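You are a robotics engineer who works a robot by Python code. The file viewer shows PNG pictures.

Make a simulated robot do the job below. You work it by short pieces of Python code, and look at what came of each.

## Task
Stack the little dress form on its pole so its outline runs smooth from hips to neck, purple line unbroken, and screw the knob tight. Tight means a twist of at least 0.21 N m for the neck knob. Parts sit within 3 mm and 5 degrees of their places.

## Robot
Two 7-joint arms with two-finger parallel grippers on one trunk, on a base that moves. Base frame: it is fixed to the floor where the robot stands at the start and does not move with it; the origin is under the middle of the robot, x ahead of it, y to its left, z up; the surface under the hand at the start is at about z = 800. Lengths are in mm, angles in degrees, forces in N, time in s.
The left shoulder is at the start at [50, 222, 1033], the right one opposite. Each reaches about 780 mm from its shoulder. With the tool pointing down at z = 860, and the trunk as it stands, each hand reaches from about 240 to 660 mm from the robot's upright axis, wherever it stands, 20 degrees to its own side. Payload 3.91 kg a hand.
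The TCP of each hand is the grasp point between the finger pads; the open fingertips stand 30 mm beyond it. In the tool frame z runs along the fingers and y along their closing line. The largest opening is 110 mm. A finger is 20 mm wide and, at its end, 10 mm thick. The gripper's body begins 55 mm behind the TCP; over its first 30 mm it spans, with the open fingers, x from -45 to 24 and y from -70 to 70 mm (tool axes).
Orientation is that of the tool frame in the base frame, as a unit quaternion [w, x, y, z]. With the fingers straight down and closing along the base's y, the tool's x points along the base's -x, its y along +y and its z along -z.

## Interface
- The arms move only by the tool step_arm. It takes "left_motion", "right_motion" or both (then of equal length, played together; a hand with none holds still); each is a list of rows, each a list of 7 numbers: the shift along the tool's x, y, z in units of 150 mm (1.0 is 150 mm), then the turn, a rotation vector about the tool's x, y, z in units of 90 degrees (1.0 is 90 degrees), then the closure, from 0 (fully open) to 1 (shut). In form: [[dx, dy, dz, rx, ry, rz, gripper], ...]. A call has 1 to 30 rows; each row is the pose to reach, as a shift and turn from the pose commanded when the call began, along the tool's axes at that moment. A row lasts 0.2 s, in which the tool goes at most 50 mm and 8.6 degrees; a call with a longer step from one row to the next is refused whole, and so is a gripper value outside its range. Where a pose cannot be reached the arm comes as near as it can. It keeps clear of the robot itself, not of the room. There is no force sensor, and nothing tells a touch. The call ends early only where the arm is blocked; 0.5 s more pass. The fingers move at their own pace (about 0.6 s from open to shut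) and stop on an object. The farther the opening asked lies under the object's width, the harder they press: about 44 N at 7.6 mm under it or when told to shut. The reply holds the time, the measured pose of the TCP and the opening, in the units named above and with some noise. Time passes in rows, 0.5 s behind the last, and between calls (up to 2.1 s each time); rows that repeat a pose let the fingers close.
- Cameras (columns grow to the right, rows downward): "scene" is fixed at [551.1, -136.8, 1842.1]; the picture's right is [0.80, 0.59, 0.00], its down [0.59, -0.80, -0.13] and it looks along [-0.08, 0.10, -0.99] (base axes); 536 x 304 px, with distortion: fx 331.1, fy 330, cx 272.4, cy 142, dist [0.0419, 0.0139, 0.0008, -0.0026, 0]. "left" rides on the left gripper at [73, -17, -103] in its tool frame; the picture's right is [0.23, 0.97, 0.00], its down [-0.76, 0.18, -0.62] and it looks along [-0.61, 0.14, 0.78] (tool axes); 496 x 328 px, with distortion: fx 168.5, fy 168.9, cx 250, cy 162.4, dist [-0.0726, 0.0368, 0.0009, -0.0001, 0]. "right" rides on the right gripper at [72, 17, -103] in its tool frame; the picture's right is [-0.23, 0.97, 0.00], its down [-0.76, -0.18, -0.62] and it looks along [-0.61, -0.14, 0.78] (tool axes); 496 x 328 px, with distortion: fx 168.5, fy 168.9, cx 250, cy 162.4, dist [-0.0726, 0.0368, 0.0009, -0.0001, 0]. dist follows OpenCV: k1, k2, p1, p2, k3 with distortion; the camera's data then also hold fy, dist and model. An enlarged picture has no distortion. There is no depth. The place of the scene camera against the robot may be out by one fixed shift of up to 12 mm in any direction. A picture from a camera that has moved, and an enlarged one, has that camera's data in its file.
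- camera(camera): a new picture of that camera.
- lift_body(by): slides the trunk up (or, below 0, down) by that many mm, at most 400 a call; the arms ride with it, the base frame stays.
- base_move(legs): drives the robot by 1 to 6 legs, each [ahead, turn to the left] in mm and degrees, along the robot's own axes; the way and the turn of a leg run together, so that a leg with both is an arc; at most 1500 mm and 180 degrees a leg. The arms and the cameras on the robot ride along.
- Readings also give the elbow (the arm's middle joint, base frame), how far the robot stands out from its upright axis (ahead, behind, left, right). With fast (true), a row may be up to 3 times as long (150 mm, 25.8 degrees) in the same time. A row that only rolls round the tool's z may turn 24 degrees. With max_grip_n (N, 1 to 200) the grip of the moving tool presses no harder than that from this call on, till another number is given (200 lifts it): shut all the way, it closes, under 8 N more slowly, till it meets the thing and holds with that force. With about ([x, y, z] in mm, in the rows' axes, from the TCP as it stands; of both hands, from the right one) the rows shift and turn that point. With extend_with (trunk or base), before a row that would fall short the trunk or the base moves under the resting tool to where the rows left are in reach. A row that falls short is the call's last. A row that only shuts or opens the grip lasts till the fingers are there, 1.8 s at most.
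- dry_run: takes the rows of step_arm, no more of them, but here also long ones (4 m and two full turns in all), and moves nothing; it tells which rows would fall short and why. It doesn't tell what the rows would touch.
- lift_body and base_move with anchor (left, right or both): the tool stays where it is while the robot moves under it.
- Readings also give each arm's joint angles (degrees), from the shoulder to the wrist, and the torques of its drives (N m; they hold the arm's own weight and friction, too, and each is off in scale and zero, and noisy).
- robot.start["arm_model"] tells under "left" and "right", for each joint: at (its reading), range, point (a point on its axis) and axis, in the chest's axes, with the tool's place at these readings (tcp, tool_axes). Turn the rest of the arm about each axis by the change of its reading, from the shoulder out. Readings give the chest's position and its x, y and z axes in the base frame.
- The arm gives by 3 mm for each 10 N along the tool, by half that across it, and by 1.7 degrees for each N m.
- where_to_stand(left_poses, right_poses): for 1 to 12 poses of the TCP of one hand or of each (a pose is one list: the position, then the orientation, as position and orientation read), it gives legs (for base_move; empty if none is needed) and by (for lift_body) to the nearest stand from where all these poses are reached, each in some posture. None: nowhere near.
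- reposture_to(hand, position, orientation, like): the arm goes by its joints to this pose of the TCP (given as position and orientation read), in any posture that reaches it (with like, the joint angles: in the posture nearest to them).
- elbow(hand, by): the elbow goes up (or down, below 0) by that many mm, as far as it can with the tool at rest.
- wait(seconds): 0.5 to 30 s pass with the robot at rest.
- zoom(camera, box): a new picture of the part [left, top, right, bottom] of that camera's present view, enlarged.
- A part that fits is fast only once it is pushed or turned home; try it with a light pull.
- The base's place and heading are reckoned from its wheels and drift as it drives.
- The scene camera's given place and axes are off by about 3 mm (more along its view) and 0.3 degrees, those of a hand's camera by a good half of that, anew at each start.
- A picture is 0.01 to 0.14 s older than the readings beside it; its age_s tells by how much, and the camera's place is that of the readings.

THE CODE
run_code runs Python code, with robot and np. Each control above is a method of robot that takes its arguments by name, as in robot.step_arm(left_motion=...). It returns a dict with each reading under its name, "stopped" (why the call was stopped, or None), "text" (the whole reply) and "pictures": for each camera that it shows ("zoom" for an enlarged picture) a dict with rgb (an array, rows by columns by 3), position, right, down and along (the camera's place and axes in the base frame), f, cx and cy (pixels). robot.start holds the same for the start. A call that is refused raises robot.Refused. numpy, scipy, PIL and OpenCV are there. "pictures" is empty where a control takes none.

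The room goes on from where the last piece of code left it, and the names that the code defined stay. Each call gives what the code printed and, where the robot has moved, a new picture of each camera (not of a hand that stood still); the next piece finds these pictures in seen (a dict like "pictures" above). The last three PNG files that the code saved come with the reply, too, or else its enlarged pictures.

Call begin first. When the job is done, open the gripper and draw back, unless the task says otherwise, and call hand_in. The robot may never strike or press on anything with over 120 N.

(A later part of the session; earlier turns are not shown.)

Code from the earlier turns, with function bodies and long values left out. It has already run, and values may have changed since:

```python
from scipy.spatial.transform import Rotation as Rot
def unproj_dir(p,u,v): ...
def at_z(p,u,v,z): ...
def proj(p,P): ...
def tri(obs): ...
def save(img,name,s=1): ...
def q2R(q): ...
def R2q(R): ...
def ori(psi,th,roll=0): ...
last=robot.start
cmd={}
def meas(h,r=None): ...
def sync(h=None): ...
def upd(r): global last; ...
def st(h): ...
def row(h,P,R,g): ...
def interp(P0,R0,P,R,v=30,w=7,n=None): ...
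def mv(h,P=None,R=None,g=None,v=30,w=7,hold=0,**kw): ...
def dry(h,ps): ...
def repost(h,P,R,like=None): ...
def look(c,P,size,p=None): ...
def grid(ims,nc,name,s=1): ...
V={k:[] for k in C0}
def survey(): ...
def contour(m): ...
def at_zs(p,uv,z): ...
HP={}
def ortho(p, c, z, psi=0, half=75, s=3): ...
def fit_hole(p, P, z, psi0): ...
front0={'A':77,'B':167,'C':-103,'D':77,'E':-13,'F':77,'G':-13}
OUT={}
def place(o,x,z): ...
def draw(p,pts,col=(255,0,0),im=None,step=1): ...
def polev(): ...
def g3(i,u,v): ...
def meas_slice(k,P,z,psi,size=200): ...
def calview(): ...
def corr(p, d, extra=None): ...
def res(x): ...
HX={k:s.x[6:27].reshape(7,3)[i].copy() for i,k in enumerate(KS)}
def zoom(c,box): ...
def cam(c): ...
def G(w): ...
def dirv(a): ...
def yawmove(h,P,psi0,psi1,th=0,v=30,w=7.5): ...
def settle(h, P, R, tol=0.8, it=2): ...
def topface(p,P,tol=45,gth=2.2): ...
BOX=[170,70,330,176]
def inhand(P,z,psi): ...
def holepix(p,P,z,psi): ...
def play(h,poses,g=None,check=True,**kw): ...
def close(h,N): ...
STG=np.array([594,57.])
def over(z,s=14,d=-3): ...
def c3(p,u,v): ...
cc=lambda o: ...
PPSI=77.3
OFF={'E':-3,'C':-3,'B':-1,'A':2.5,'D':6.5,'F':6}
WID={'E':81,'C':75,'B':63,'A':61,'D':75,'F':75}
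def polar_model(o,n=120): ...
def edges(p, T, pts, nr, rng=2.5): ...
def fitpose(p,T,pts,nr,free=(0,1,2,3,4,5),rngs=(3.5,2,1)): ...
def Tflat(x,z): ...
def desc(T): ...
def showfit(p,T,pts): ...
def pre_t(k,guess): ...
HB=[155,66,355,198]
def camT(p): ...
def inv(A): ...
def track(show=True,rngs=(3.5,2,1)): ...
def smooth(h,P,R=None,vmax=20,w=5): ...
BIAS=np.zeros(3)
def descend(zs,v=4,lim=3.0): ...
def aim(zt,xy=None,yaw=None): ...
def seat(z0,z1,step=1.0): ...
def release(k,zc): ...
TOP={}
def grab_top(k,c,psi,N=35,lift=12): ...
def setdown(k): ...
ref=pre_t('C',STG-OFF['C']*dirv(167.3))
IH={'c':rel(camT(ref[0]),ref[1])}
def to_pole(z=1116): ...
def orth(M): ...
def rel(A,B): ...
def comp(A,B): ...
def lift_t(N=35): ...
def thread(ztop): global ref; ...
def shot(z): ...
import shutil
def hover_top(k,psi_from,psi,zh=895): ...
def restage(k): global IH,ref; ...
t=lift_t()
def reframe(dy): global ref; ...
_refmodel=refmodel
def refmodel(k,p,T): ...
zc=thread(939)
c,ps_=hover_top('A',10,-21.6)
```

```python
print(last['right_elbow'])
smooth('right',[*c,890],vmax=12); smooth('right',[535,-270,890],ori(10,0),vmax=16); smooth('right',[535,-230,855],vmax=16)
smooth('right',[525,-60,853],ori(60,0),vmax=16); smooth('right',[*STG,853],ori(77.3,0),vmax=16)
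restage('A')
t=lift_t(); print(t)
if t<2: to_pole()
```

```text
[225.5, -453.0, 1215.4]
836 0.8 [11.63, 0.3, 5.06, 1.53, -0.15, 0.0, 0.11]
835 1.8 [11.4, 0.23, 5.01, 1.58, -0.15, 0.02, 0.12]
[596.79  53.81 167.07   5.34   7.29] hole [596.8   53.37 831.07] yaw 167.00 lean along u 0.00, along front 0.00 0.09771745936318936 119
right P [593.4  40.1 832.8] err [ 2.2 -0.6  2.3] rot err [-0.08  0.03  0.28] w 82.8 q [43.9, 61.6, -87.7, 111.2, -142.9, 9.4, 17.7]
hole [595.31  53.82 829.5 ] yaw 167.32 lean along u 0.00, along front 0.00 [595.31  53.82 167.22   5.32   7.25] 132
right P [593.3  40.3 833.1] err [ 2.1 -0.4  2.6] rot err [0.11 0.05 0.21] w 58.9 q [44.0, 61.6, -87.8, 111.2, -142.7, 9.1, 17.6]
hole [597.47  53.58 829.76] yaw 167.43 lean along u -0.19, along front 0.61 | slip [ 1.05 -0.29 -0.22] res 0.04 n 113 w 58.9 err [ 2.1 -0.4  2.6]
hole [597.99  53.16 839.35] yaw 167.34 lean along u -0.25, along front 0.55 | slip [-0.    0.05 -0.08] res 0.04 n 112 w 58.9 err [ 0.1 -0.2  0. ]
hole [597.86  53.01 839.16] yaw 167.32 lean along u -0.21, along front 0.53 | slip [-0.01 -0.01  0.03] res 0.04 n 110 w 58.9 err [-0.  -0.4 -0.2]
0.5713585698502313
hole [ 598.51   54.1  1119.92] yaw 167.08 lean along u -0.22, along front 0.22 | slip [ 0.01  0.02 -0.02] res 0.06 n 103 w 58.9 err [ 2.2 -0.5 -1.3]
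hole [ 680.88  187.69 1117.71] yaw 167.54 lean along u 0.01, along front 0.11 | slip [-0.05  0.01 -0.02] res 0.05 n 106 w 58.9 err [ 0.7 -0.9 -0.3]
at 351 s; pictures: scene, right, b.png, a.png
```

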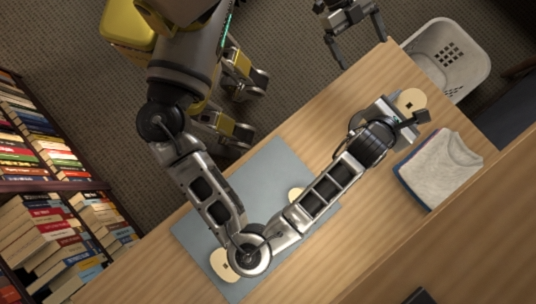

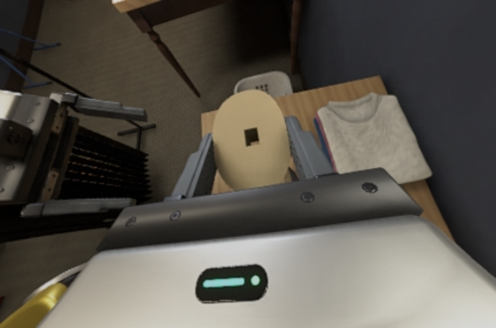

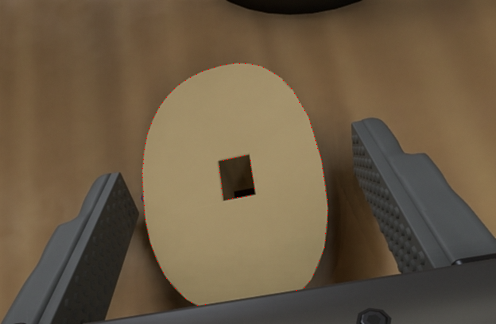

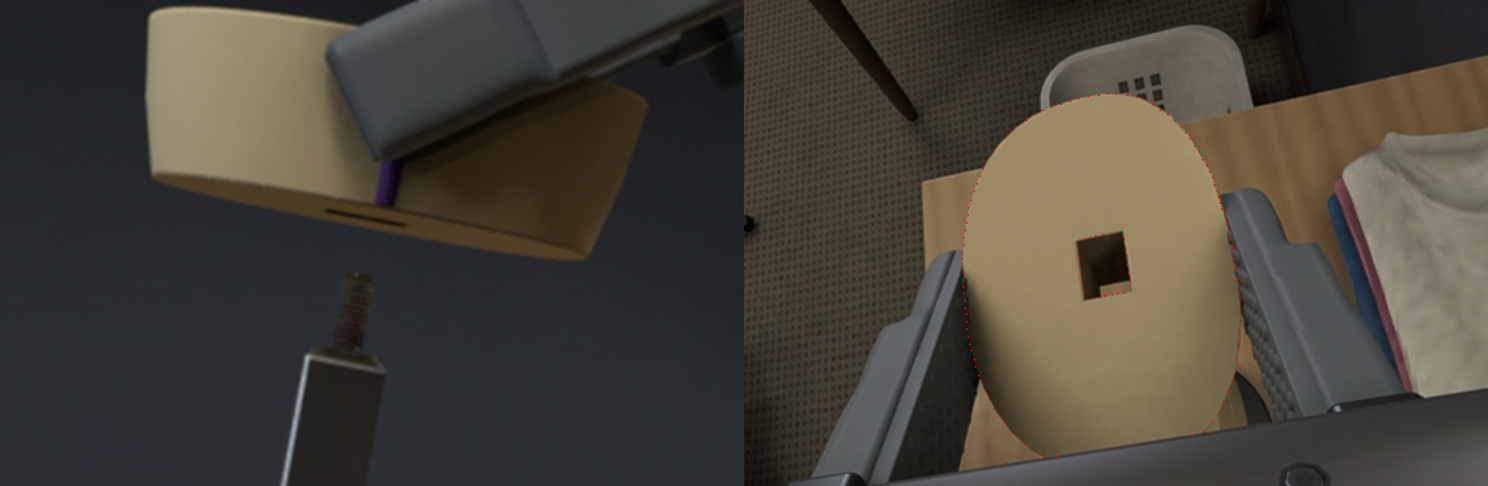

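```python
zc=thread(967); print(zc); shot(970)
```

```text
hole [ 680.4   188.26 1110.22] yaw 167.40 lean along u -0.01, along front 0.03 | slip [ 0.01  0.01 -0.02] res 0.05 n 107 w 58.9 err [ 2.9  0.1 -0.1]
hole [ 679.84  188.3  1099.97] yaw 167.43 lean along u -0.08, along front 0.20 | slip [-0.   -0.01  0.03] res 0.05 n 106 w 58.9 err [1.3 1.  1.5]
hole [ 679.3   189.01 1096.41] yaw 167.48 lean along u 0.00, along front 0.14 | slip [-0.01 -0.   -0.01] res 0.05 n 106 w 58.9 err [ 0.9 -0.1  0.9]
hole [ 680.83  188.5  1093.37] yaw 167.47 lean along u -0.02, along front 0.14 | slip [0.01 0.01 0.02] res 0.05 n 106 w 58.9 err [ 2.2  0.6 -0.4]
hole [ 679.61  188.05 1091.89] yaw 167.38 lean along u -0.11, along front 0.04 | slip [-0.01  0.   -0.  ] res 0.05 n 106 w 58.9 err [ 1.1 -0.   1. ]
hole [ 680.11  187.71 1085.39] yaw 167.50 lean along u 0.04, along front 0.10 | slip [ 0.01  0.01 -0.03] res 0.05 n 106 w 58.9 err [ 0.7 -0.  -0.7]
hole [ 677.67  187.69 1078.16] yaw 167.58 lean along u 0.04, along front 0.08 | slip [-0.   -0.   -0.02] res 0.05 n 106 w 58.9 err [ 1.5 -0.  -0.3]
hole [ 680.5   188.13 1062.29] yaw 167.31 lean along u -0.33, along front -1.04 | slip [ 0.12  0.07 -0.36] res 0.07 n 70 w 58.9 err [ 1.7 -0.1  0.2]
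hole [ 679.94  187.15 1043.7 ] yaw 167.37 lean along u -0.29, along front -0.98 | slip [-0.04 -0.03  0.04] res 0.07 n 69 w 58.9 err [-0.1 -0.6 -1.1]
hole [ 678.92  188.65 1023.06] yaw 167.50 lean along u -0.16, along front -0.45 | slip [-0.04  0.04  0.14] res 0.07 n 68 w 58.9 err [ 0.9 -0.2  0.3]
hole [ 679.81  187.84 1002.85] yaw 167.06 lean along u -0.61, along front -1.00 | slip [ 0.02  0.02 -0.33] res 0.09 n 64 w 58.9 err [ 0.4 -0.4 -0.4]
hole [680.59 187.98 983.19] yaw 167.78 lean along u 0.36, along front 0.36 | slip [-0.1   0.04  0.53] res 0.08 n 64 w 58.9 err [ 1.3 -0.4 -0.1]
hole [679.69 187.91 973.99] yaw 167.10 lean along u -0.60, along front -1.11 | slip [ 0.1  -0.07 -0.54] res 0.07 n 65 w 58.9 err [ 1.3 -0.9 -0.1]
969.5 [ 2.  -0.8  0.9] [ 0.11 -0.04 -0.15 -0.1   0.1   0.01 -0.02]
968.5 [ 0.9 -0.6 -0.5] [-0.02 -0.17  0.   -0.09  0.05 -0.02 -0.01]
967.5 [ 0.8 -0.6  0.5] [-0.03  0.01 -0.13  0.1   0.06 -0.01  0.01]
966.5 [ 1.9 -1.1 -0.5] [-0.42  0.2  -0.18  0.24  0.15  0.01 -0.05]
965.5 [ 1.9 -1.1  0.5] [-1.01  0.5  -0.65  0.09  0.04  0.26 -0.02]
964.5 [ 1.7 -1.1  1.3] [-2.    0.6  -1.44 -0.33  0.11  0.56 -0.12]
964.5
at 364 s; pictures: scene, right, a.png
```

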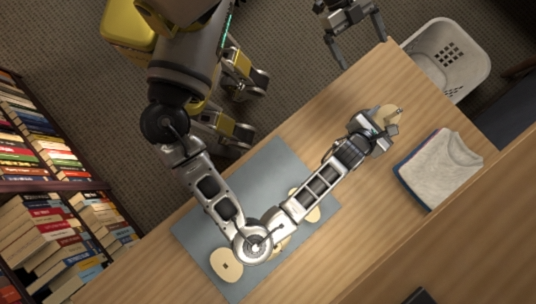

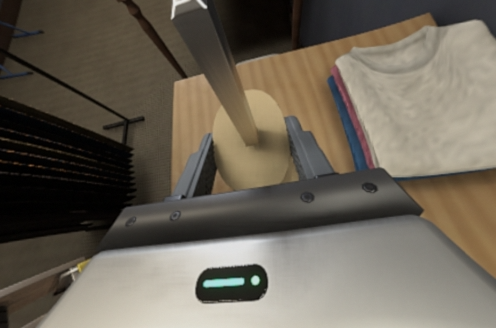

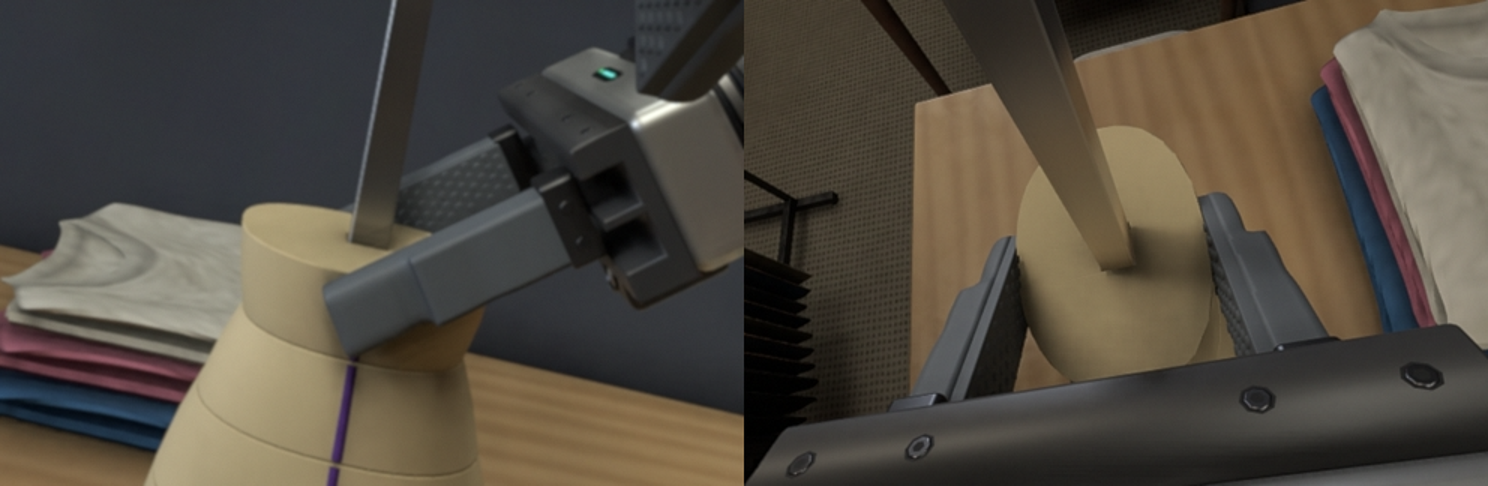

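```python
TOP['A']=release('A',zc); shot(960); shutil.copy('a.png','c.png')
mv('right',[600,20,960],ori(77,0)); mv('right',[570,-120,905]); yawmove('right',[560,-300,905],77,10)
c,ps_=hover_top('D',10,-9.2,900); grab_top('D',c,ps_)
```

```text
released hole [679.01 187.13 968.01] yaw 167.39 lean along u -0.65, along front -0.56 0.06112183868735605 90 85.1
Traceback (most recent call last):
  File "code63", line 4, in <module>
    c,ps_=hover_top('D',10,-9.2,900); grab_top('D',c,ps_)
          ~~~~~~~~~^^^^^^^^^^^^^^^^^
  File "code57", line 6, in hover_top
    p,x,o=meas_slice(k,HX[k],837,psi+90,190)
          ~~~~~~~~~~^^^^^^^^^^^^^^^^^^^^^^^^
  File "code24", line 10, in meas_slice
    p=look('right',[P[0],P[1],z],size); x,o=fit_hole(p,[P[0],P[1],z],z,psi); return p,x,o
                                            ~~~~~~~~^^^^^^^^^^^^^^^^^^^^^^^
  File "code12", line 18, in fit_hole
    cy,cx=ndi.center_of_mass(h); c=at_z(p,cx,cy,z)[:2]
          ~~~~~~~~~~~~~~~~~~^^^
IndexError: list index out of range
at 376 s; pictures: scene, right, a.png, c.png
```

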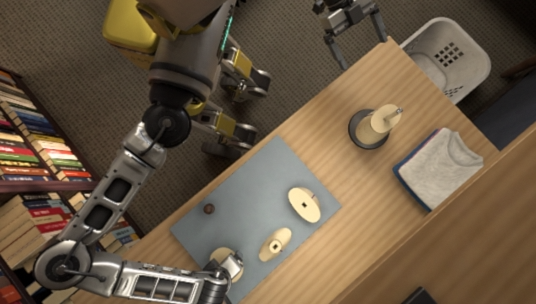

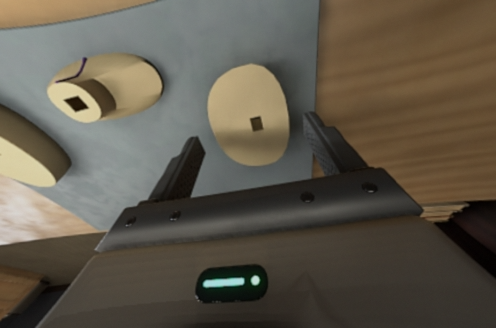

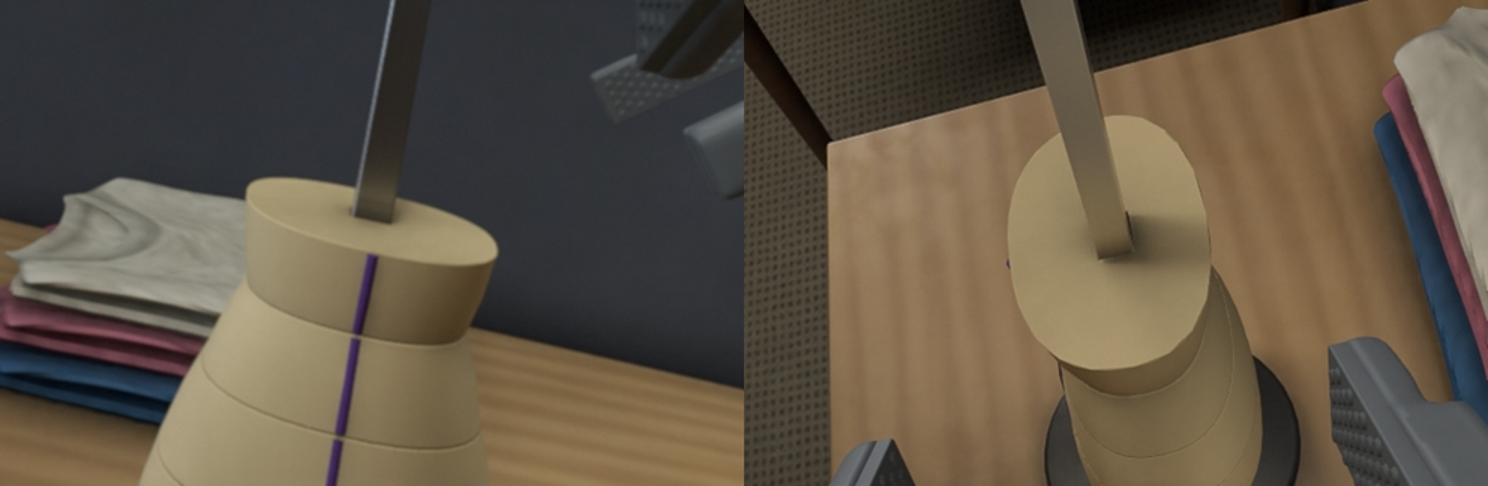

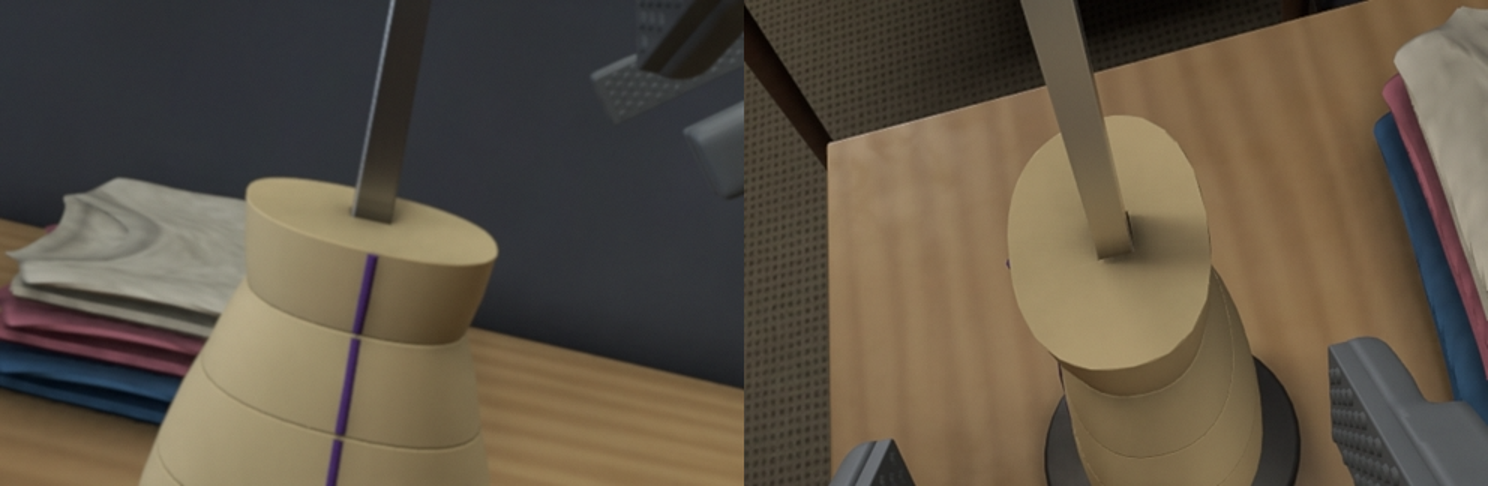

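```python
k='D'; p=look('right',HX[k],190); m=polar_model(OUT[k])
T,r,n=fitpose(p,Tflat([*HX[k][:2],81],837),*m,free=(0,1,2,5)); print(desc(T),r,n,HX[k]); save(showfit(p,T,m[0]),'a.png')
yaw=np.degrees(np.arctan2(T[1][1,0],T[1][0,0]))
assert np.linalg.norm(T[0][:2]-HX[k][:2])<3
c=(T[0][:2]+HX[k][:2])/2+OFF[k]*dirv(yaw); grab_top('D',c,yaw-90)
```

```text
hole [ 573.13 -403.18  839.92] yaw 81.24 lean along u 0.00, along front 0.00 0.09225162085101005 134 [ 572.89266346 -402.98825025  837.71818069]
right P [ 574.1 -396.5  842.8] err [0.1 0.2 1.3] rot err [ 0.11 -0.01 -0.19] w 91.1 q [70.2, 108.0, -105.3, 105.7, -93.4, 55.5, 29.3]
right P [ 574.  -396.6  842.5] err [0.  0.1 1. ] rot err [ 0.11 -0.01 -0.19] w 74.0 q [70.2, 107.9, -105.3, 105.7, -93.4, 55.4, 29.2]
right P [ 575.3 -397.1  855.4] err [ 1.3 -0.4  1.9] rot err [ 0.11 -0.01 -0.19] w 74.0 q [70.3, 109.3, -103.3, 106.8, -92.9, 57.6, 28.9]
at 381 s; pictures: scene, right, a.png, b.png
```

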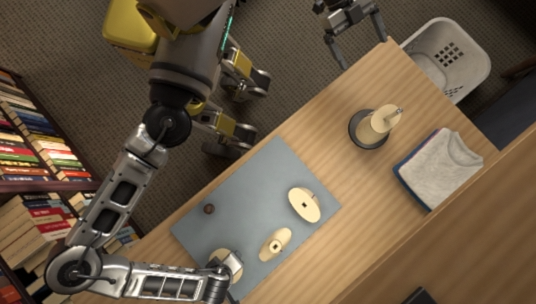

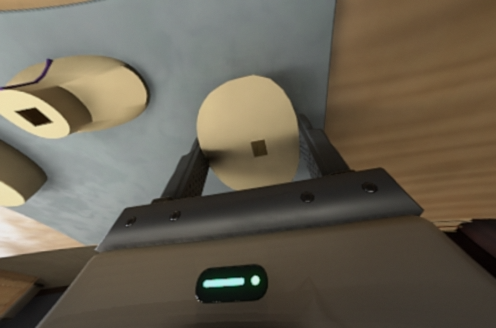

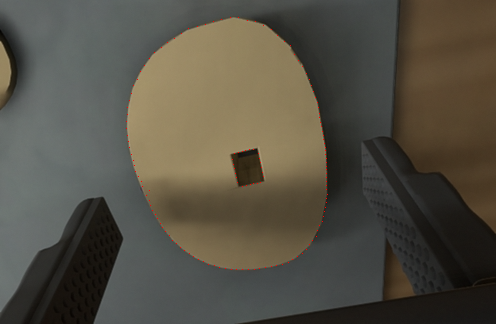

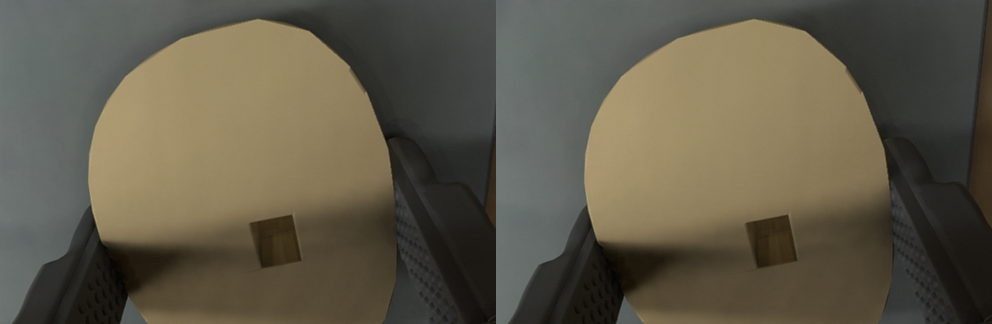

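```python
smooth('right',[530,-310,855],ori(-5,0),vmax=16); smooth('right',[515,-60,853],ori(70,0),vmax=16); smooth('right',[*STG,853],ori(77.3,0),vmax=16)
restage('D')
t=lift_t(); print(t)
if t<2: to_pole()
```

```text
836 -0.8 [11.38, 0.31, 5.16, 1.66, -0.12, 0.02, 0.09]
835 1.3 [11.43, 0.19, 5.17, 1.75, -0.15, -0.02, 0.09]
834 2.2 [11.39, 0.42, 5.17, 1.79, -0.11, -0.01, 0.1]
[601.32  52.83 167.22   5.34   7.27] hole [601.26  52.19 831.48] yaw 167.42 lean along u 0.00, along front 0.00 0.10888986938364091 111
right P [593.   40.2 831.3] err [ 1.1 -0.4  0.8] rot err [ 0.18  0.04 -0.02] w 96.6 q [46.7, 63.6, -88.3, 114.4, -139.2, 10.9, 15.9]
hole [601.33  52.24 829.5 ] yaw 167.47 lean along u 0.00, along front 0.00 [601.33  52.24 167.37   5.31   7.22] 121
right P [592.9  40.2 831.3] err [ 1.  -0.4  0.8] rot err [0.13 0.01 0.06] w 74.2 q [46.7, 63.6, -88.2, 114.4, -139.2, 11.0, 16.0]
hole [602.02  52.06 829.47] yaw 167.31 lean along u -0.01, along front 0.08 | slip [ 0.71 -0.11  0.  ] res 0.04 n 106 w 74.2 err [ 1.  -0.4  0.8]
hole [602.74  53.51 839.48] yaw 167.13 lean along u 0.00, along front -0.03 | slip [-0.01  0.02 -0.05] res 0.04 n 106 w 74.2 err [1.2 0.4 0.8]
hole [602.63  53.63 839.32] yaw 167.16 lean along u -0.01, along front -0.02 | slip [-0.   -0.01  0.02] res 0.04 n 106 w 74.2 err [1.1 0.6 0.6]
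0.019090844360011686
hole [ 603.4    52.8  1123.33] yaw 167.10 lean along u -0.02, along front -0.19 | slip [ 0.03 -0.03  0.07] res 0.05 n 99 w 74.2 err [ 2.9 -0.8  0.7]
hole [ 680.37  188.29 1118.19] yaw 167.37 lean along u 0.13, along front 0.12 | slip [-0.05  0.06 -0.18] res 0.05 n 102 w 74.2 err [ 1.6 -0.3  1.1]
at 412 s; pictures: scene, right, b.png, a.png
```

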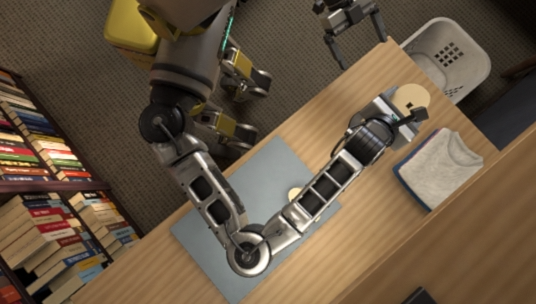

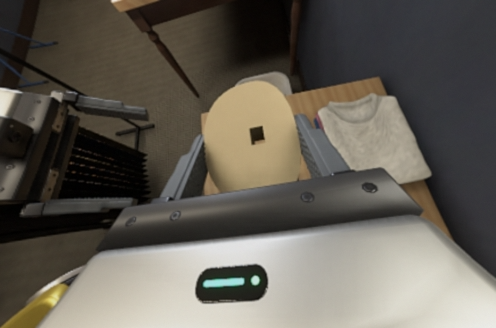

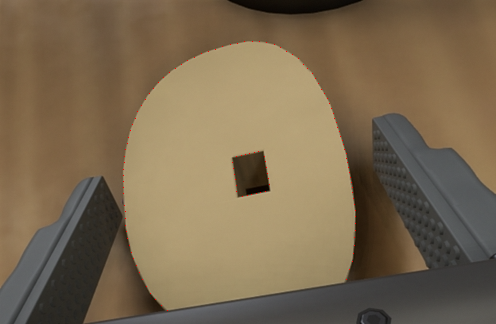

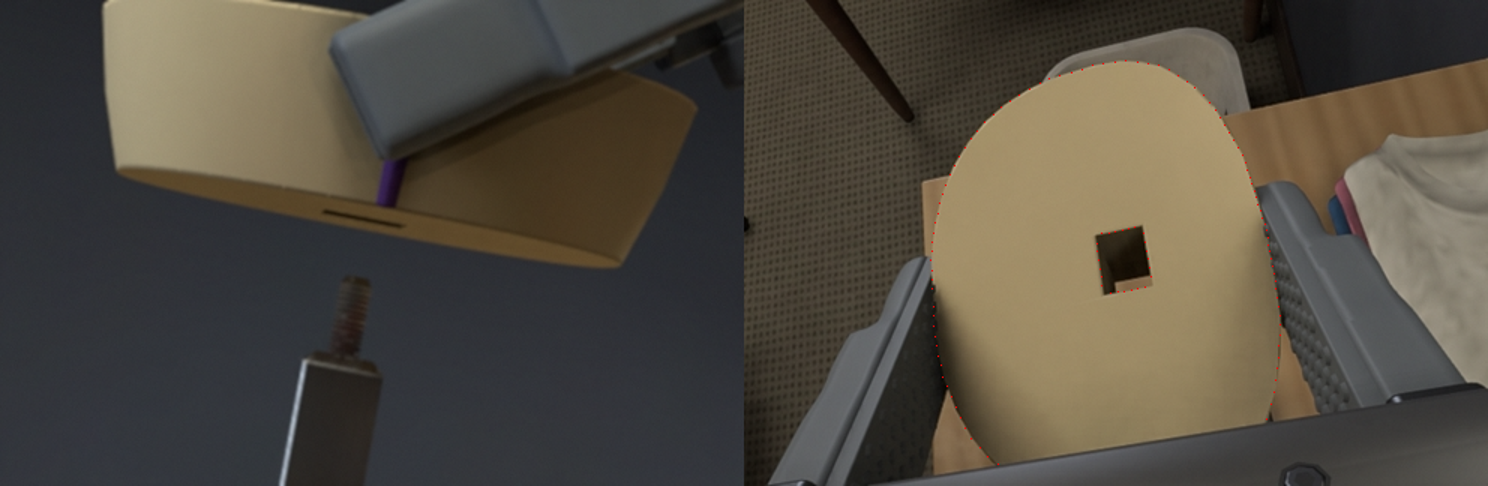

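```python
zc=thread(995); print(zc); shot(995)
```

```text
hole [ 680.03  189.44 1109.68] yaw 167.30 lean along u 0.13, along front 0.17 | slip [-0.01 -0.01  0.01] res 0.05 n 103 w 74.2 err [1.5 0.3 1.3]
hole [ 679.    189.77 1100.02] yaw 167.33 lean along u 0.14, along front 0.12 | slip [ 0.01 -0.02  0.02] res 0.05 n 103 w 74.2 err [0.9 0.6 0.3]
hole [ 680.79  187.71 1095.98] yaw 167.39 lean along u 0.01, along front 0.25 | slip [ 0.01  0.04 -0.04] res 0.04 n 103 w 74.2 err [1.9 0.  0.7]
hole [ 679.08  188.62 1093.33] yaw 167.36 lean along u 0.11, along front 0.24 | slip [-0.   -0.01  0.03] res 0.04 n 103 w 74.2 err [ 1.6  0.3 -0.1]
hole [ 679.29  188.05 1089.53] yaw 167.31 lean along u 0.26, along front 0.13 | slip [ 0.    0.02 -0.  ] res 0.04 n 103 w 74.2 err [ 1.4 -0.2 -0.1]
hole [ 679.12  188.31 1086.22] yaw 167.37 lean along u 0.18, along front 0.14 | slip [-0.01 -0.01  0.01] res 0.04 n 103 w 74.2 err [ 0.9 -0.5  1. ]
hole [ 680.11  188.65 1078.09] yaw 167.28 lean along u 0.08, along front 0.25 | slip [-0.  0.  0.] res 0.04 n 103 w 74.2 err [ 0.4 -0.9  0.1]
hole [ 680.09  188.04 1062.83] yaw 167.17 lean along u -0.67, along front -0.34 | slip [-0.02 -0.35 -0.33] res 0.06 n 61 w 74.2 err [0.8 0.2 1. ]
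hole [ 680.58  187.64 1042.71] yaw 167.25 lean along u -0.48, along front 0.07 | slip [-0.02  0.1   0.13] res 0.07 n 62 w 74.2 err [ 0.6 -0.2 -0.1]
hole [ 679.87  187.29 1022.79] yaw 167.21 lean along u -0.28, along front 0.19 | slip [-0.02 -0.01  0.04] res 0.06 n 61 w 74.2 err [ 1.4 -0.4  0.9]
hole [ 680.19  188.02 1001.28] yaw 167.07 lean along u -0.81, along front -0.52 | slip [ 0.11 -0.06 -0.36] res 0.07 n 59 w 74.2 err [ 1.2  0.4 -1.1]
997.5 [ 1.4 -1.3  1.1] [ 0.5  -0.43 -0.1   0.07  0.09  0.03  0.  ]
996.5 [ 1.5 -1.3  1.9] [ 0.28 -0.46 -0.23 -0.53  0.1   0.06 -0.06]
995.5 [ 2.  -0.9  0. ] [ 0.3  -0.17 -0.23 -0.45 -0.1  -0.01 -0.01]
994.5 [ 0.9 -0.3  1.7] [-0.57  0.13 -0.5  -0.07  0.05  0.28 -0.06]
993.5 [ 0.9 -0.2  2.5] [-1.36 -0.57 -1.41 -0.8   0.04  0.5  -0.09]
993.5
at 423 s; pictures: scene, right, a.png
```

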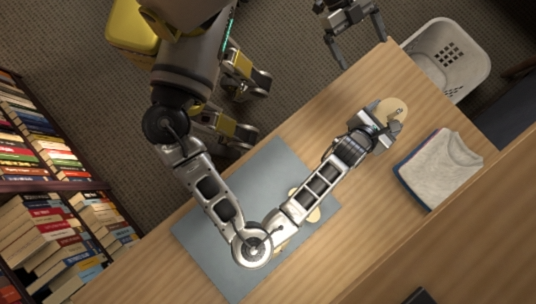

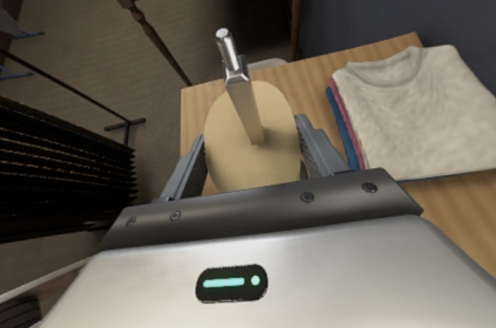

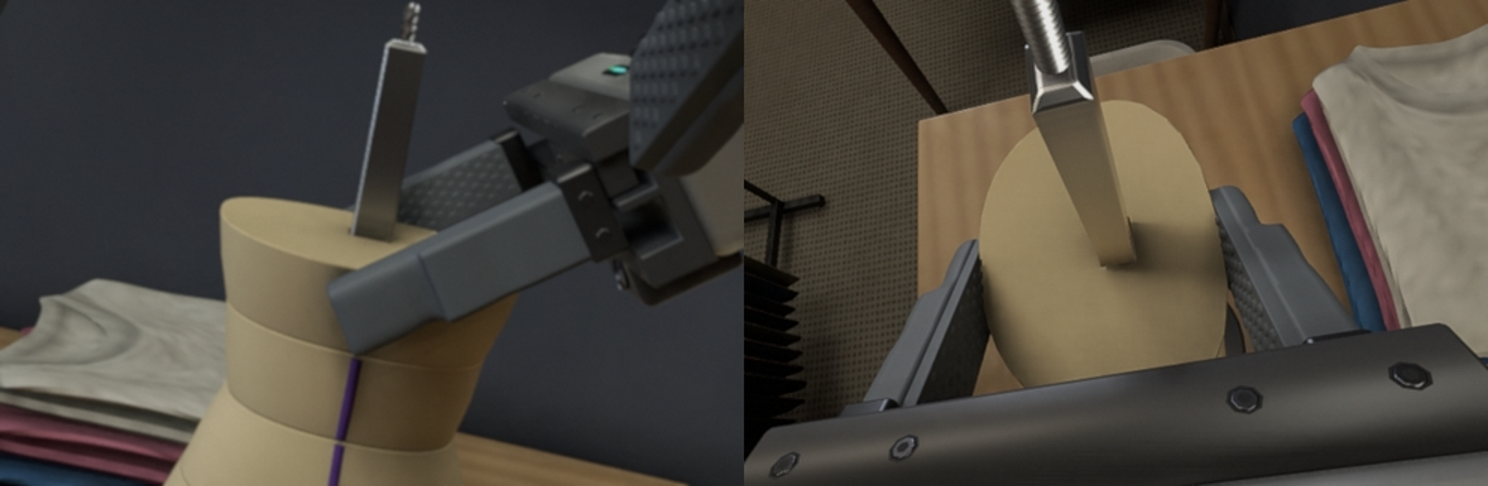

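```python
TOP['D']=release('D',zc); shot(980); shutil.copy('a.png','c.png')
mv('right',[600,0,1000],ori(77,0)); mv('right',[620,-60,920])
k='F'; psi=-12.7; c=HX[k][:2]+OFF[k]*dirv(psi+90)
yawmove('right',[*c,900],77,psi); mv('right',[*c,885],g=G(WID[k]+16),hold=1)
p=look('right',HX[k],190); m=polar_model(OUT[k])
T,r,n=fitpose(p,Tflat([*HX[k][:2],77.5],837),*m,free=(0,1,2,5)); print(desc(T),r,n,HX[k]); save(showfit(p,T,m[0]),'a.png')
yaw=np.degrees(np.arctan2(T[1][1,0],T[1][0,0]))
assert np.linalg.norm(T[0][:2]-HX[k][:2])<3
c=(T[0][:2]+HX[k][:2])/2+OFF[k]*dirv(yaw); grab_top('F',c,yaw-90,lift=8)
upd(robot.wait(seconds=3)); save(zoom('right',BOX)['rgb'],'a.png'); print(last['right_width'])
```

```text
released hole [679.81 187.6  995.27] yaw 167.03 lean along u -1.05, along front -1.25 0.07049742048409899 73 99.2
hole [ 654.62 -125.75  840.36] yaw 78.35 lean along u 0.00, along front 0.00 0.10160476655906601 125 [ 653.51680564 -126.06869287  836.97893903]
right P [ 656.9 -120.6  841.9] err [ 1.6 -0.6  0.4] rot err [-0.22  0.14 -0.17] w 91.0 q [74.8, 65.2, -98.8, 105.6, -102.8, 70.3, 77.3]
right P [ 656.8 -120.7  841.8] err [ 1.5 -0.7  0.3] rot err [-0.1   0.13 -0.17] w 72.2 q [74.8, 65.2, -98.8, 105.6, -102.8, 70.3, 77.3]
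right P [ 657.5 -121.2  851.7] err [ 2.2 -1.2  2.2] rot err [-0.22  0.14 -0.17] w 72.2 q [75.6, 65.8, -98.2, 106.4, -102.2, 71.5, 77.2]
72.2
at 442 s; pictures: scene, right, c.png, b.png, a.png
```

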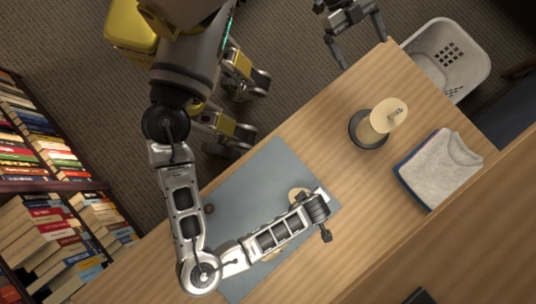

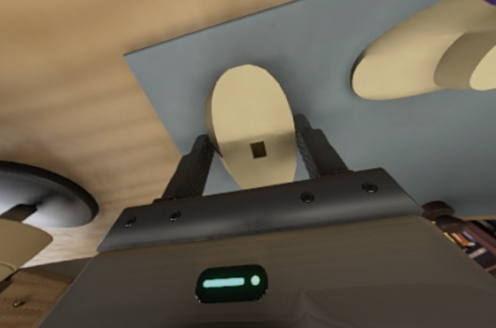

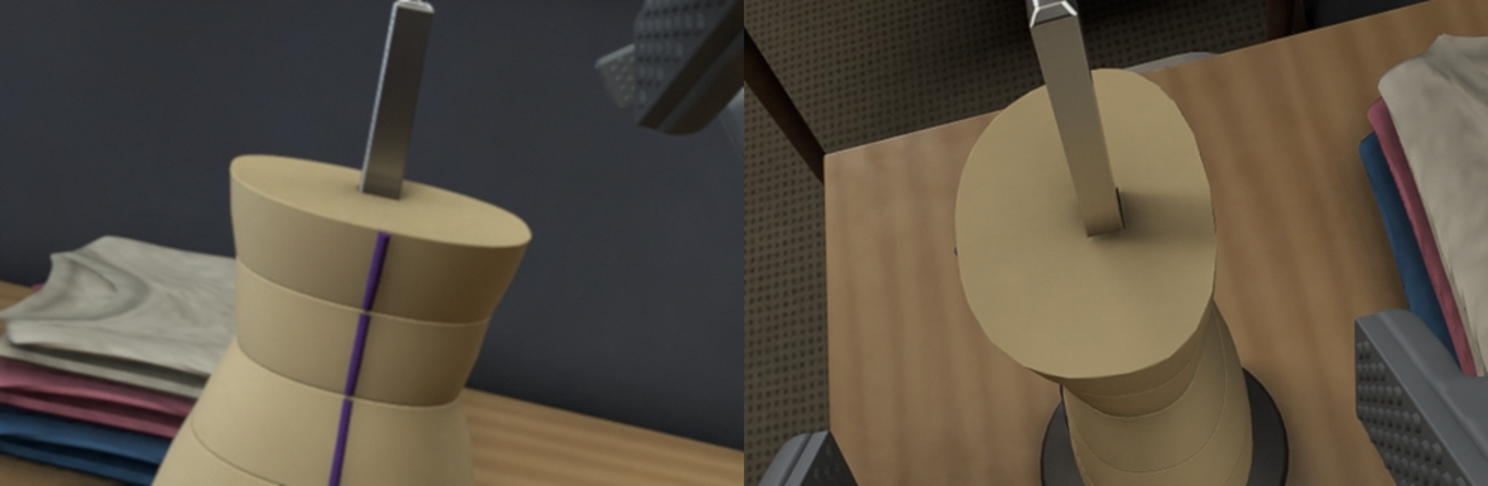

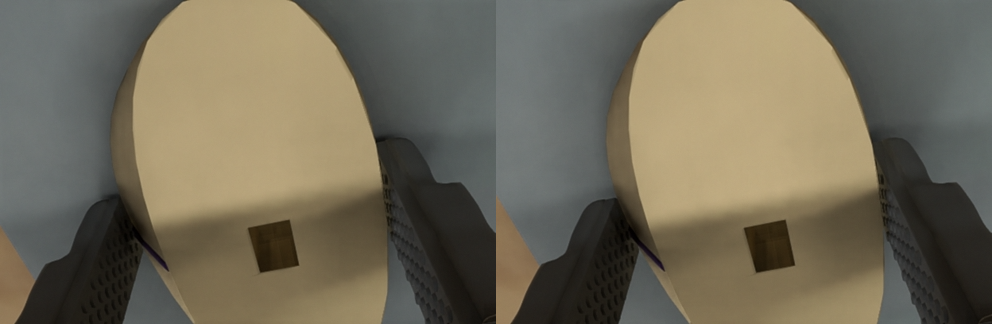

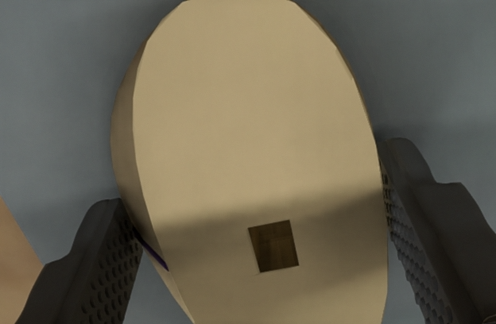

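```python
smooth('right',[*STG,851],ori(77.3,0),vmax=14)
restage('F')
P,R=cmd['right']; mv('right',P+[*(-2*dirv(77.3)),-1.3],v=3,hold=1); st('right')
p=zoom('right',HB); T,pts,nr,x=refmodel('F',p,ref[1]); ref=(p,T,pts,nr); IH={'c':rel(camT(p),T)}; print(desc(T))
t=lift_t(); print(t)
upd(robot.wait(seconds=3)); track(); save(showfit(IH['p'],IH['T'],ref[2]),'a.png',2)
```

```text
836 0.0 [11.69, 0.96, 5.24, 1.83, -0.15, 0.0, 0.13]
835 1.1 [11.94, 0.99, 5.27, 1.67, -0.03, 0.07, 0.09]
834 0.7 [11.32, 0.01, 4.99, 1.38, -0.11, -0.04, 0.06]
833 0.4 [11.35, 0.98, 4.83, 2.0, -0.09, 0.02, 0.14]
[600.2   52.11 167.31   5.32   7.26] hole [600.19  51.68 830.89] yaw 167.53 lean along u 0.00, along front 0.00 0.10134375766984355 114
right P [592.1  38.6 831.4] err [ 0.8 -1.1  0.9] rot err [-0.18  0.16 -0.27] w 97.3 q [49.2, 63.3, -91.6, 113.9, -143.7, 9.9, 21.2]
hole [600.32  52.89 829.5 ] yaw 167.52 lean along u 0.00, along front 0.00 [600.32  52.89 167.42   5.32   7.25] 125
right P [593.1  37.4 829.1] err [ 2.2 -0.4 -0.1] rot err [-0.13  0.19 -0.35] w 97.3 q [49.0, 63.6, -91.7, 113.8, -143.8, 9.6, 21.1]
hole [600.11  52.68 829.5 ] yaw 167.57 lean along u 0.00, along front 0.00
right P [592.9  37.3 828.9] err [ 2.  -0.5 -0.3] rot err [-0.06  0.25 -0.31] w 72.0 q [49.0, 63.6, -91.8, 113.8, -143.7, 9.5, 21.0]
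hole [601.38  52.44 829.67] yaw 167.47 lean along u 0.13, along front -0.00 | slip [ 1.39 -0.2   0.33] res 0.03 n 125 w 72.0 err [ 2.  -0.5 -0.3]
hole [602.42  50.93 838.68] yaw 167.39 lean along u 0.08, along front -0.03 | slip [-0.01  0.03 -0.07] res 0.04 n 125 w 72.0 err [ 0.6 -0.8  1.3]
hole [602.41  51.16 838.69] yaw 167.39 lean along u 0.07, along front -0.06 | slip [ 0.    0.   -0.01] res 0.04 n 125 w 72.0 err [ 0.6 -0.6  1.3]
0.08865400180923222
hole [602.41  51.17 838.68] yaw 167.40 lean along u 0.05, along front 0.03 | slip [-0.02 -0.   -0.01] res 0.04 n 125 w 72.0 err [ 0.6 -0.6  1.4]
at 464 s; pictures: scene, right, b.png, a.png
```

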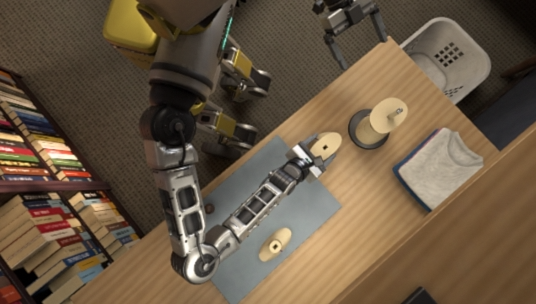

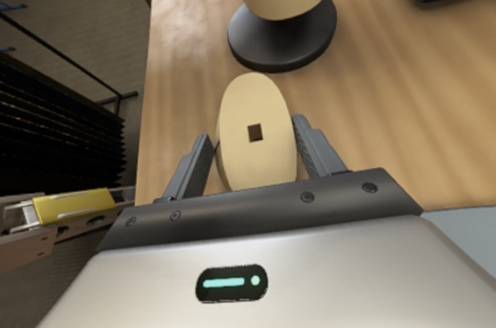

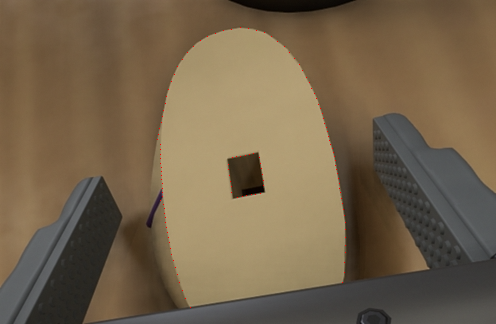

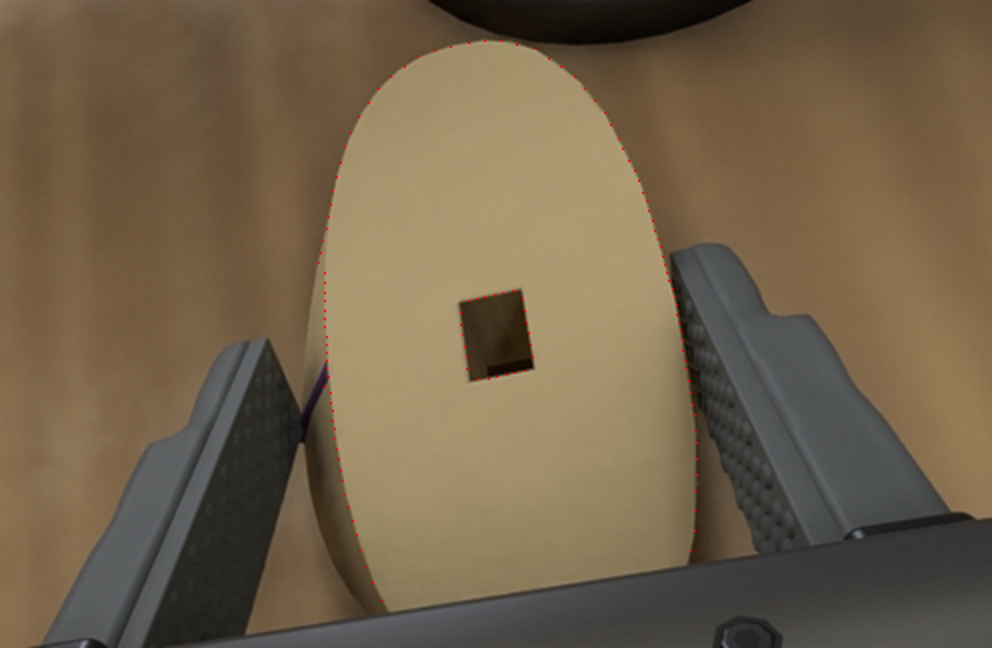

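```python
to_pole()
```

```text
hole [ 601.62   52.89 1122.75] yaw 167.51 lean along u 0.11, along front 0.09 | slip [ 0.    0.02 -0.03] res 0.05 n 119 w 71.8 err [1.6 0.4 0.9]
hole [ 679.61  190.24 1118.54] yaw 167.50 lean along u 0.00, along front 0.06 | slip [-0.04  0.02  0.02] res 0.06 n 112 w 71.8 err [ 1.1 -0.3  0.4]
at 471 s; pictures: scene, right, a.png
```

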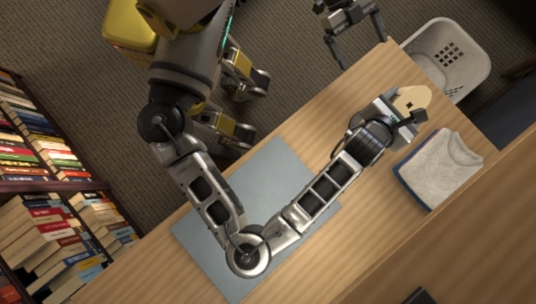

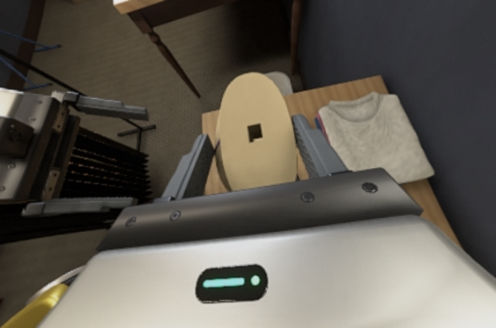

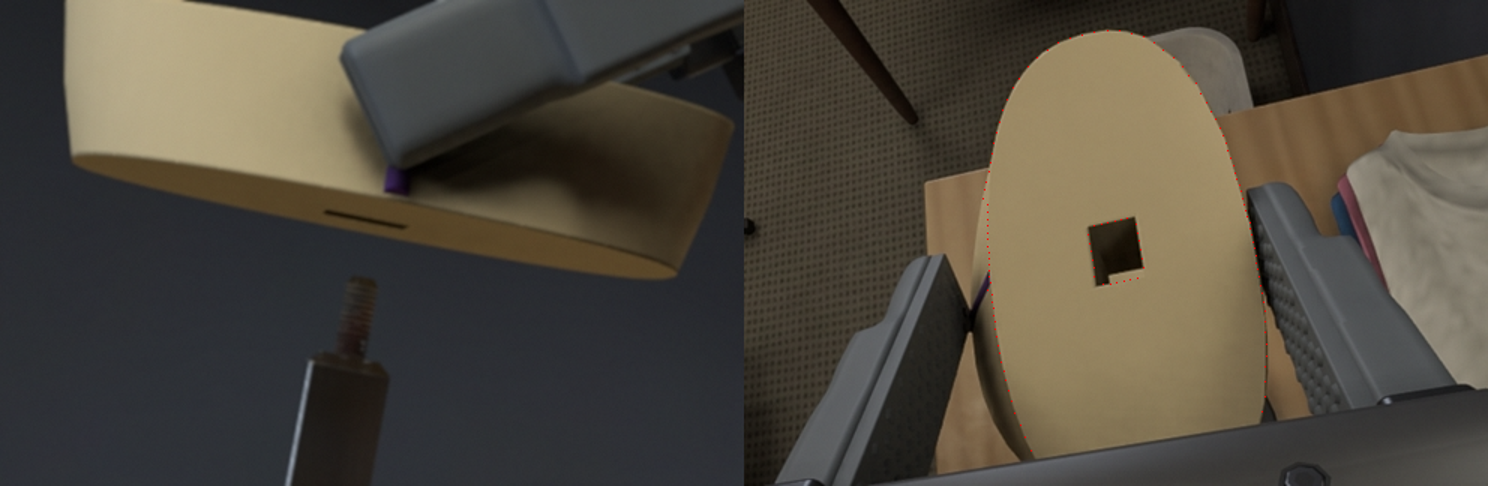

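```python
BIAS[:2]-=0.8*dirv(PPSI)
zc=thread(1023); print(zc); shot(1020)
```

```text
hole [ 680.5   187.86 1109.82] yaw 167.54 lean along u 0.06, along front 0.01 | slip [-0.   -0.    0.02] res 0.05 n 113 w 71.8 err [ 2.6 -0.1  1.4]
hole [ 679.26  188.82 1099.37] yaw 167.47 lean along u 0.01, along front 0.00 | slip [-0.02 -0.03  0.  ] res 0.06 n 116 w 71.8 err [-0.3 -0.7  0.3]
hole [ 679.83  188.94 1094.9 ] yaw 167.44 lean along u 0.00, along front 0.11 | slip [ 0.01  0.02 -0.03] res 0.06 n 116 w 71.8 err [ 1.1 -0.  -0.7]
hole [ 680.1   186.3  1094.36] yaw 167.43 lean along u 0.09, along front -0.08 | slip [-0.01  0.02 -0.  ] res 0.05 n 117 w 71.8 err [ 0.5 -0.9  0.4]
hole [ 680.63  187.34 1089.56] yaw 167.53 lean along u 0.06, along front -0.08 | slip [ 0.01 -0.   -0.02] res 0.06 n 118 w 71.8 err [ 0.4 -1.1  0.2]
hole [ 678.98  187.17 1085.96] yaw 167.54 lean along u 0.09, along front 0.12 | slip [-0.01  0.01 -0.01] res 0.06 n 117 w 71.8 err [ 1.8 -0.3  0.7]
hole [ 678.78  187.   1077.09] yaw 167.51 lean along u 0.05, along front -0.02 | slip [-0.    0.01 -0.04] res 0.06 n 116 w 71.8 err [ 0.  -0.2  0.4]
hole [ 680.53  186.95 1064.22] yaw 167.75 lean along u 0.32, along front 0.93 | slip [-0.11  0.03  0.12] res 0.05 n 75 w 71.8 err [ 0.8 -0.1 -0.1]
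hole [ 679.53  188.68 1044.99] yaw 167.81 lean along u 0.77, along front 1.34 | slip [0.04 0.32 0.31] res 0.06 n 77 w 71.8 err [ 1.4  0.6 -0.2]
hole [ 680.64  189.47 1029.62] yaw 167.64 lean along u 0.29, along front 0.49 | slip [ 0.05 -0.15 -0.34] res 0.07 n 72 w 71.8 err [ 1.6 -0.6 -0.6]
1025.5 [1.9 0.6 0.3] [ 0.05  0.06 -0.44  0.29 -0.06  0.02  0.05]
1024.5 [ 0.9 -0.4  0.1] [ 0.15 -0.18 -0.15  0.18 -0.01  0.    0.02]
1023.5 [ 2.2 -0.2  0.2] [ 0.03  0.03 -0.13  0.17 -0.04  0.02  0.03]
1022.5 [ 2.2 -0.2  1.1] [0.38 0.19 0.01 0.43 0.04 0.09 0.04]
1021.5 [ 2.2 -0.2  2. ] [-0.62  0.64 -0.64  0.49 -0.04  0.17  0.04]
1020.5 [ 2.1 -0.2  3. ] [-1.77  0.74 -1.63  0.41 -0.01  0.47  0.06]
1020.5
at 482 s; pictures: scene, right, a.png
```

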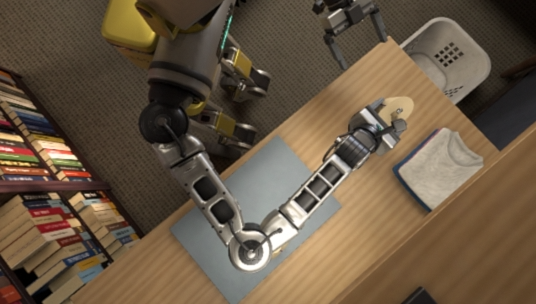

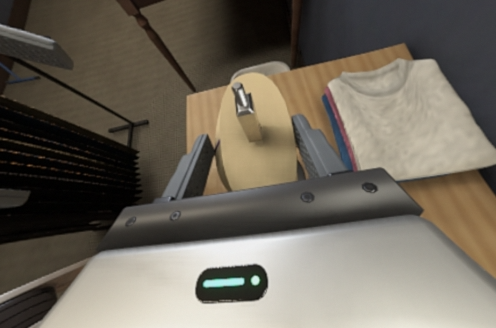

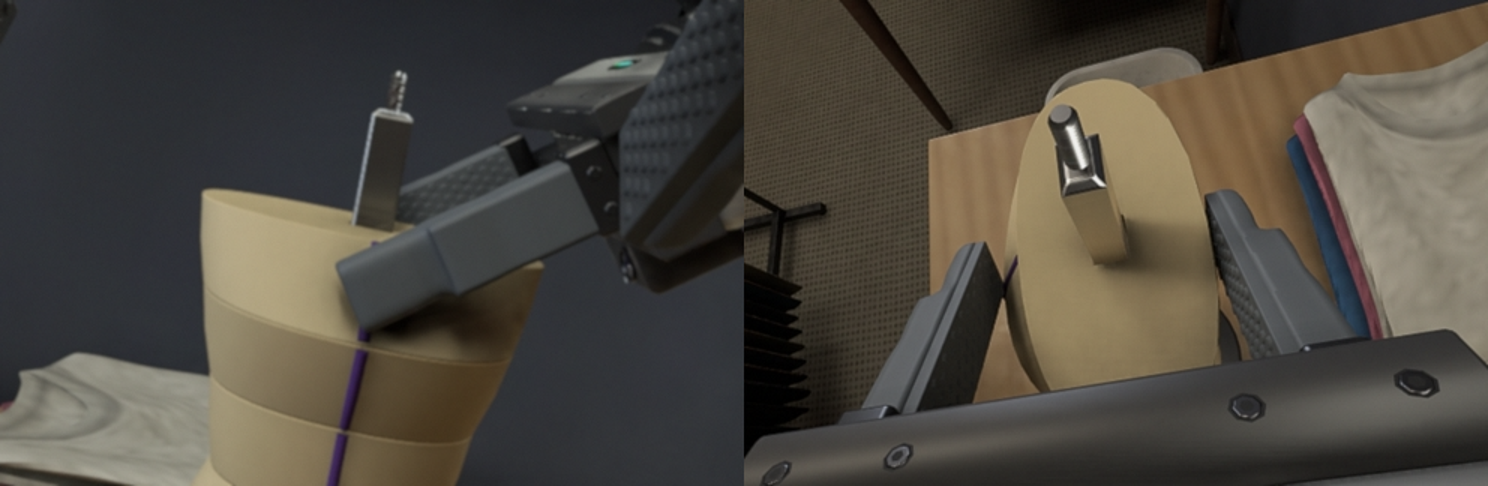

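```python
TOP['F']=release('F',zc); shot(1000); shutil.copy('a.png','c.png')
x,o=fit_hole(V['G'][1],HP['G'],854,front0['G']); an=np.radians(x[2])
OUT['G']=np.c_[(o-x[:2])@[np.cos(an),np.sin(an)],(o-x[:2])@[-np.sin(an),np.cos(an)]]; print(OUT['G'].min(0),OUT['G'].max(0))
OFF['G']=0; WID['G']=32
mv('right',[600,-20,1020],ori(77,0)); yawmove('right',[630,-200,940],77,0)
k='G'; psi=-99.4; yawmove('right',[*HX[k][:2],910],0,psi); mv('right',[*HX[k][:2],900],g=G(50),hold=1); st('right')
p=look('right',HX[k]-[0,0,10],170); m=polar_model(OUT[k],60)
T,r,n=fitpose(p,Tflat([*HX[k][:2],-9.4],851),*m,free=(0,1,2,5)); print(desc(T),r,n,HX[k]); save(showfit(p,T,m[0]),'a.png',2)
```

```text
released hole [ 679.47  187.22 1025.03] yaw 167.23 lean along u -0.53, along front -0.55 0.05643147485054302 74 98.9
[-15.64944637 -16.49278153] [15.72823115 17.11181167]
right P [ 654.9 -273.3  899.4] err [ 0.1 -1.4 -0.6] rot err [ 0.01  0.16 -0.26] w 74.7 q [75.6, 89.9, -93.1, 106.8, -95.2, 73.4, 139.7]
hole [ 654.57 -273.34  854.6 ] yaw 351.10 lean along u 0.00, along front 0.00 0.11905088804988617 68 [ 654.79001475 -271.92820736  851.19924936]
at 495 s; pictures: scene, right, c.png, a.png
```

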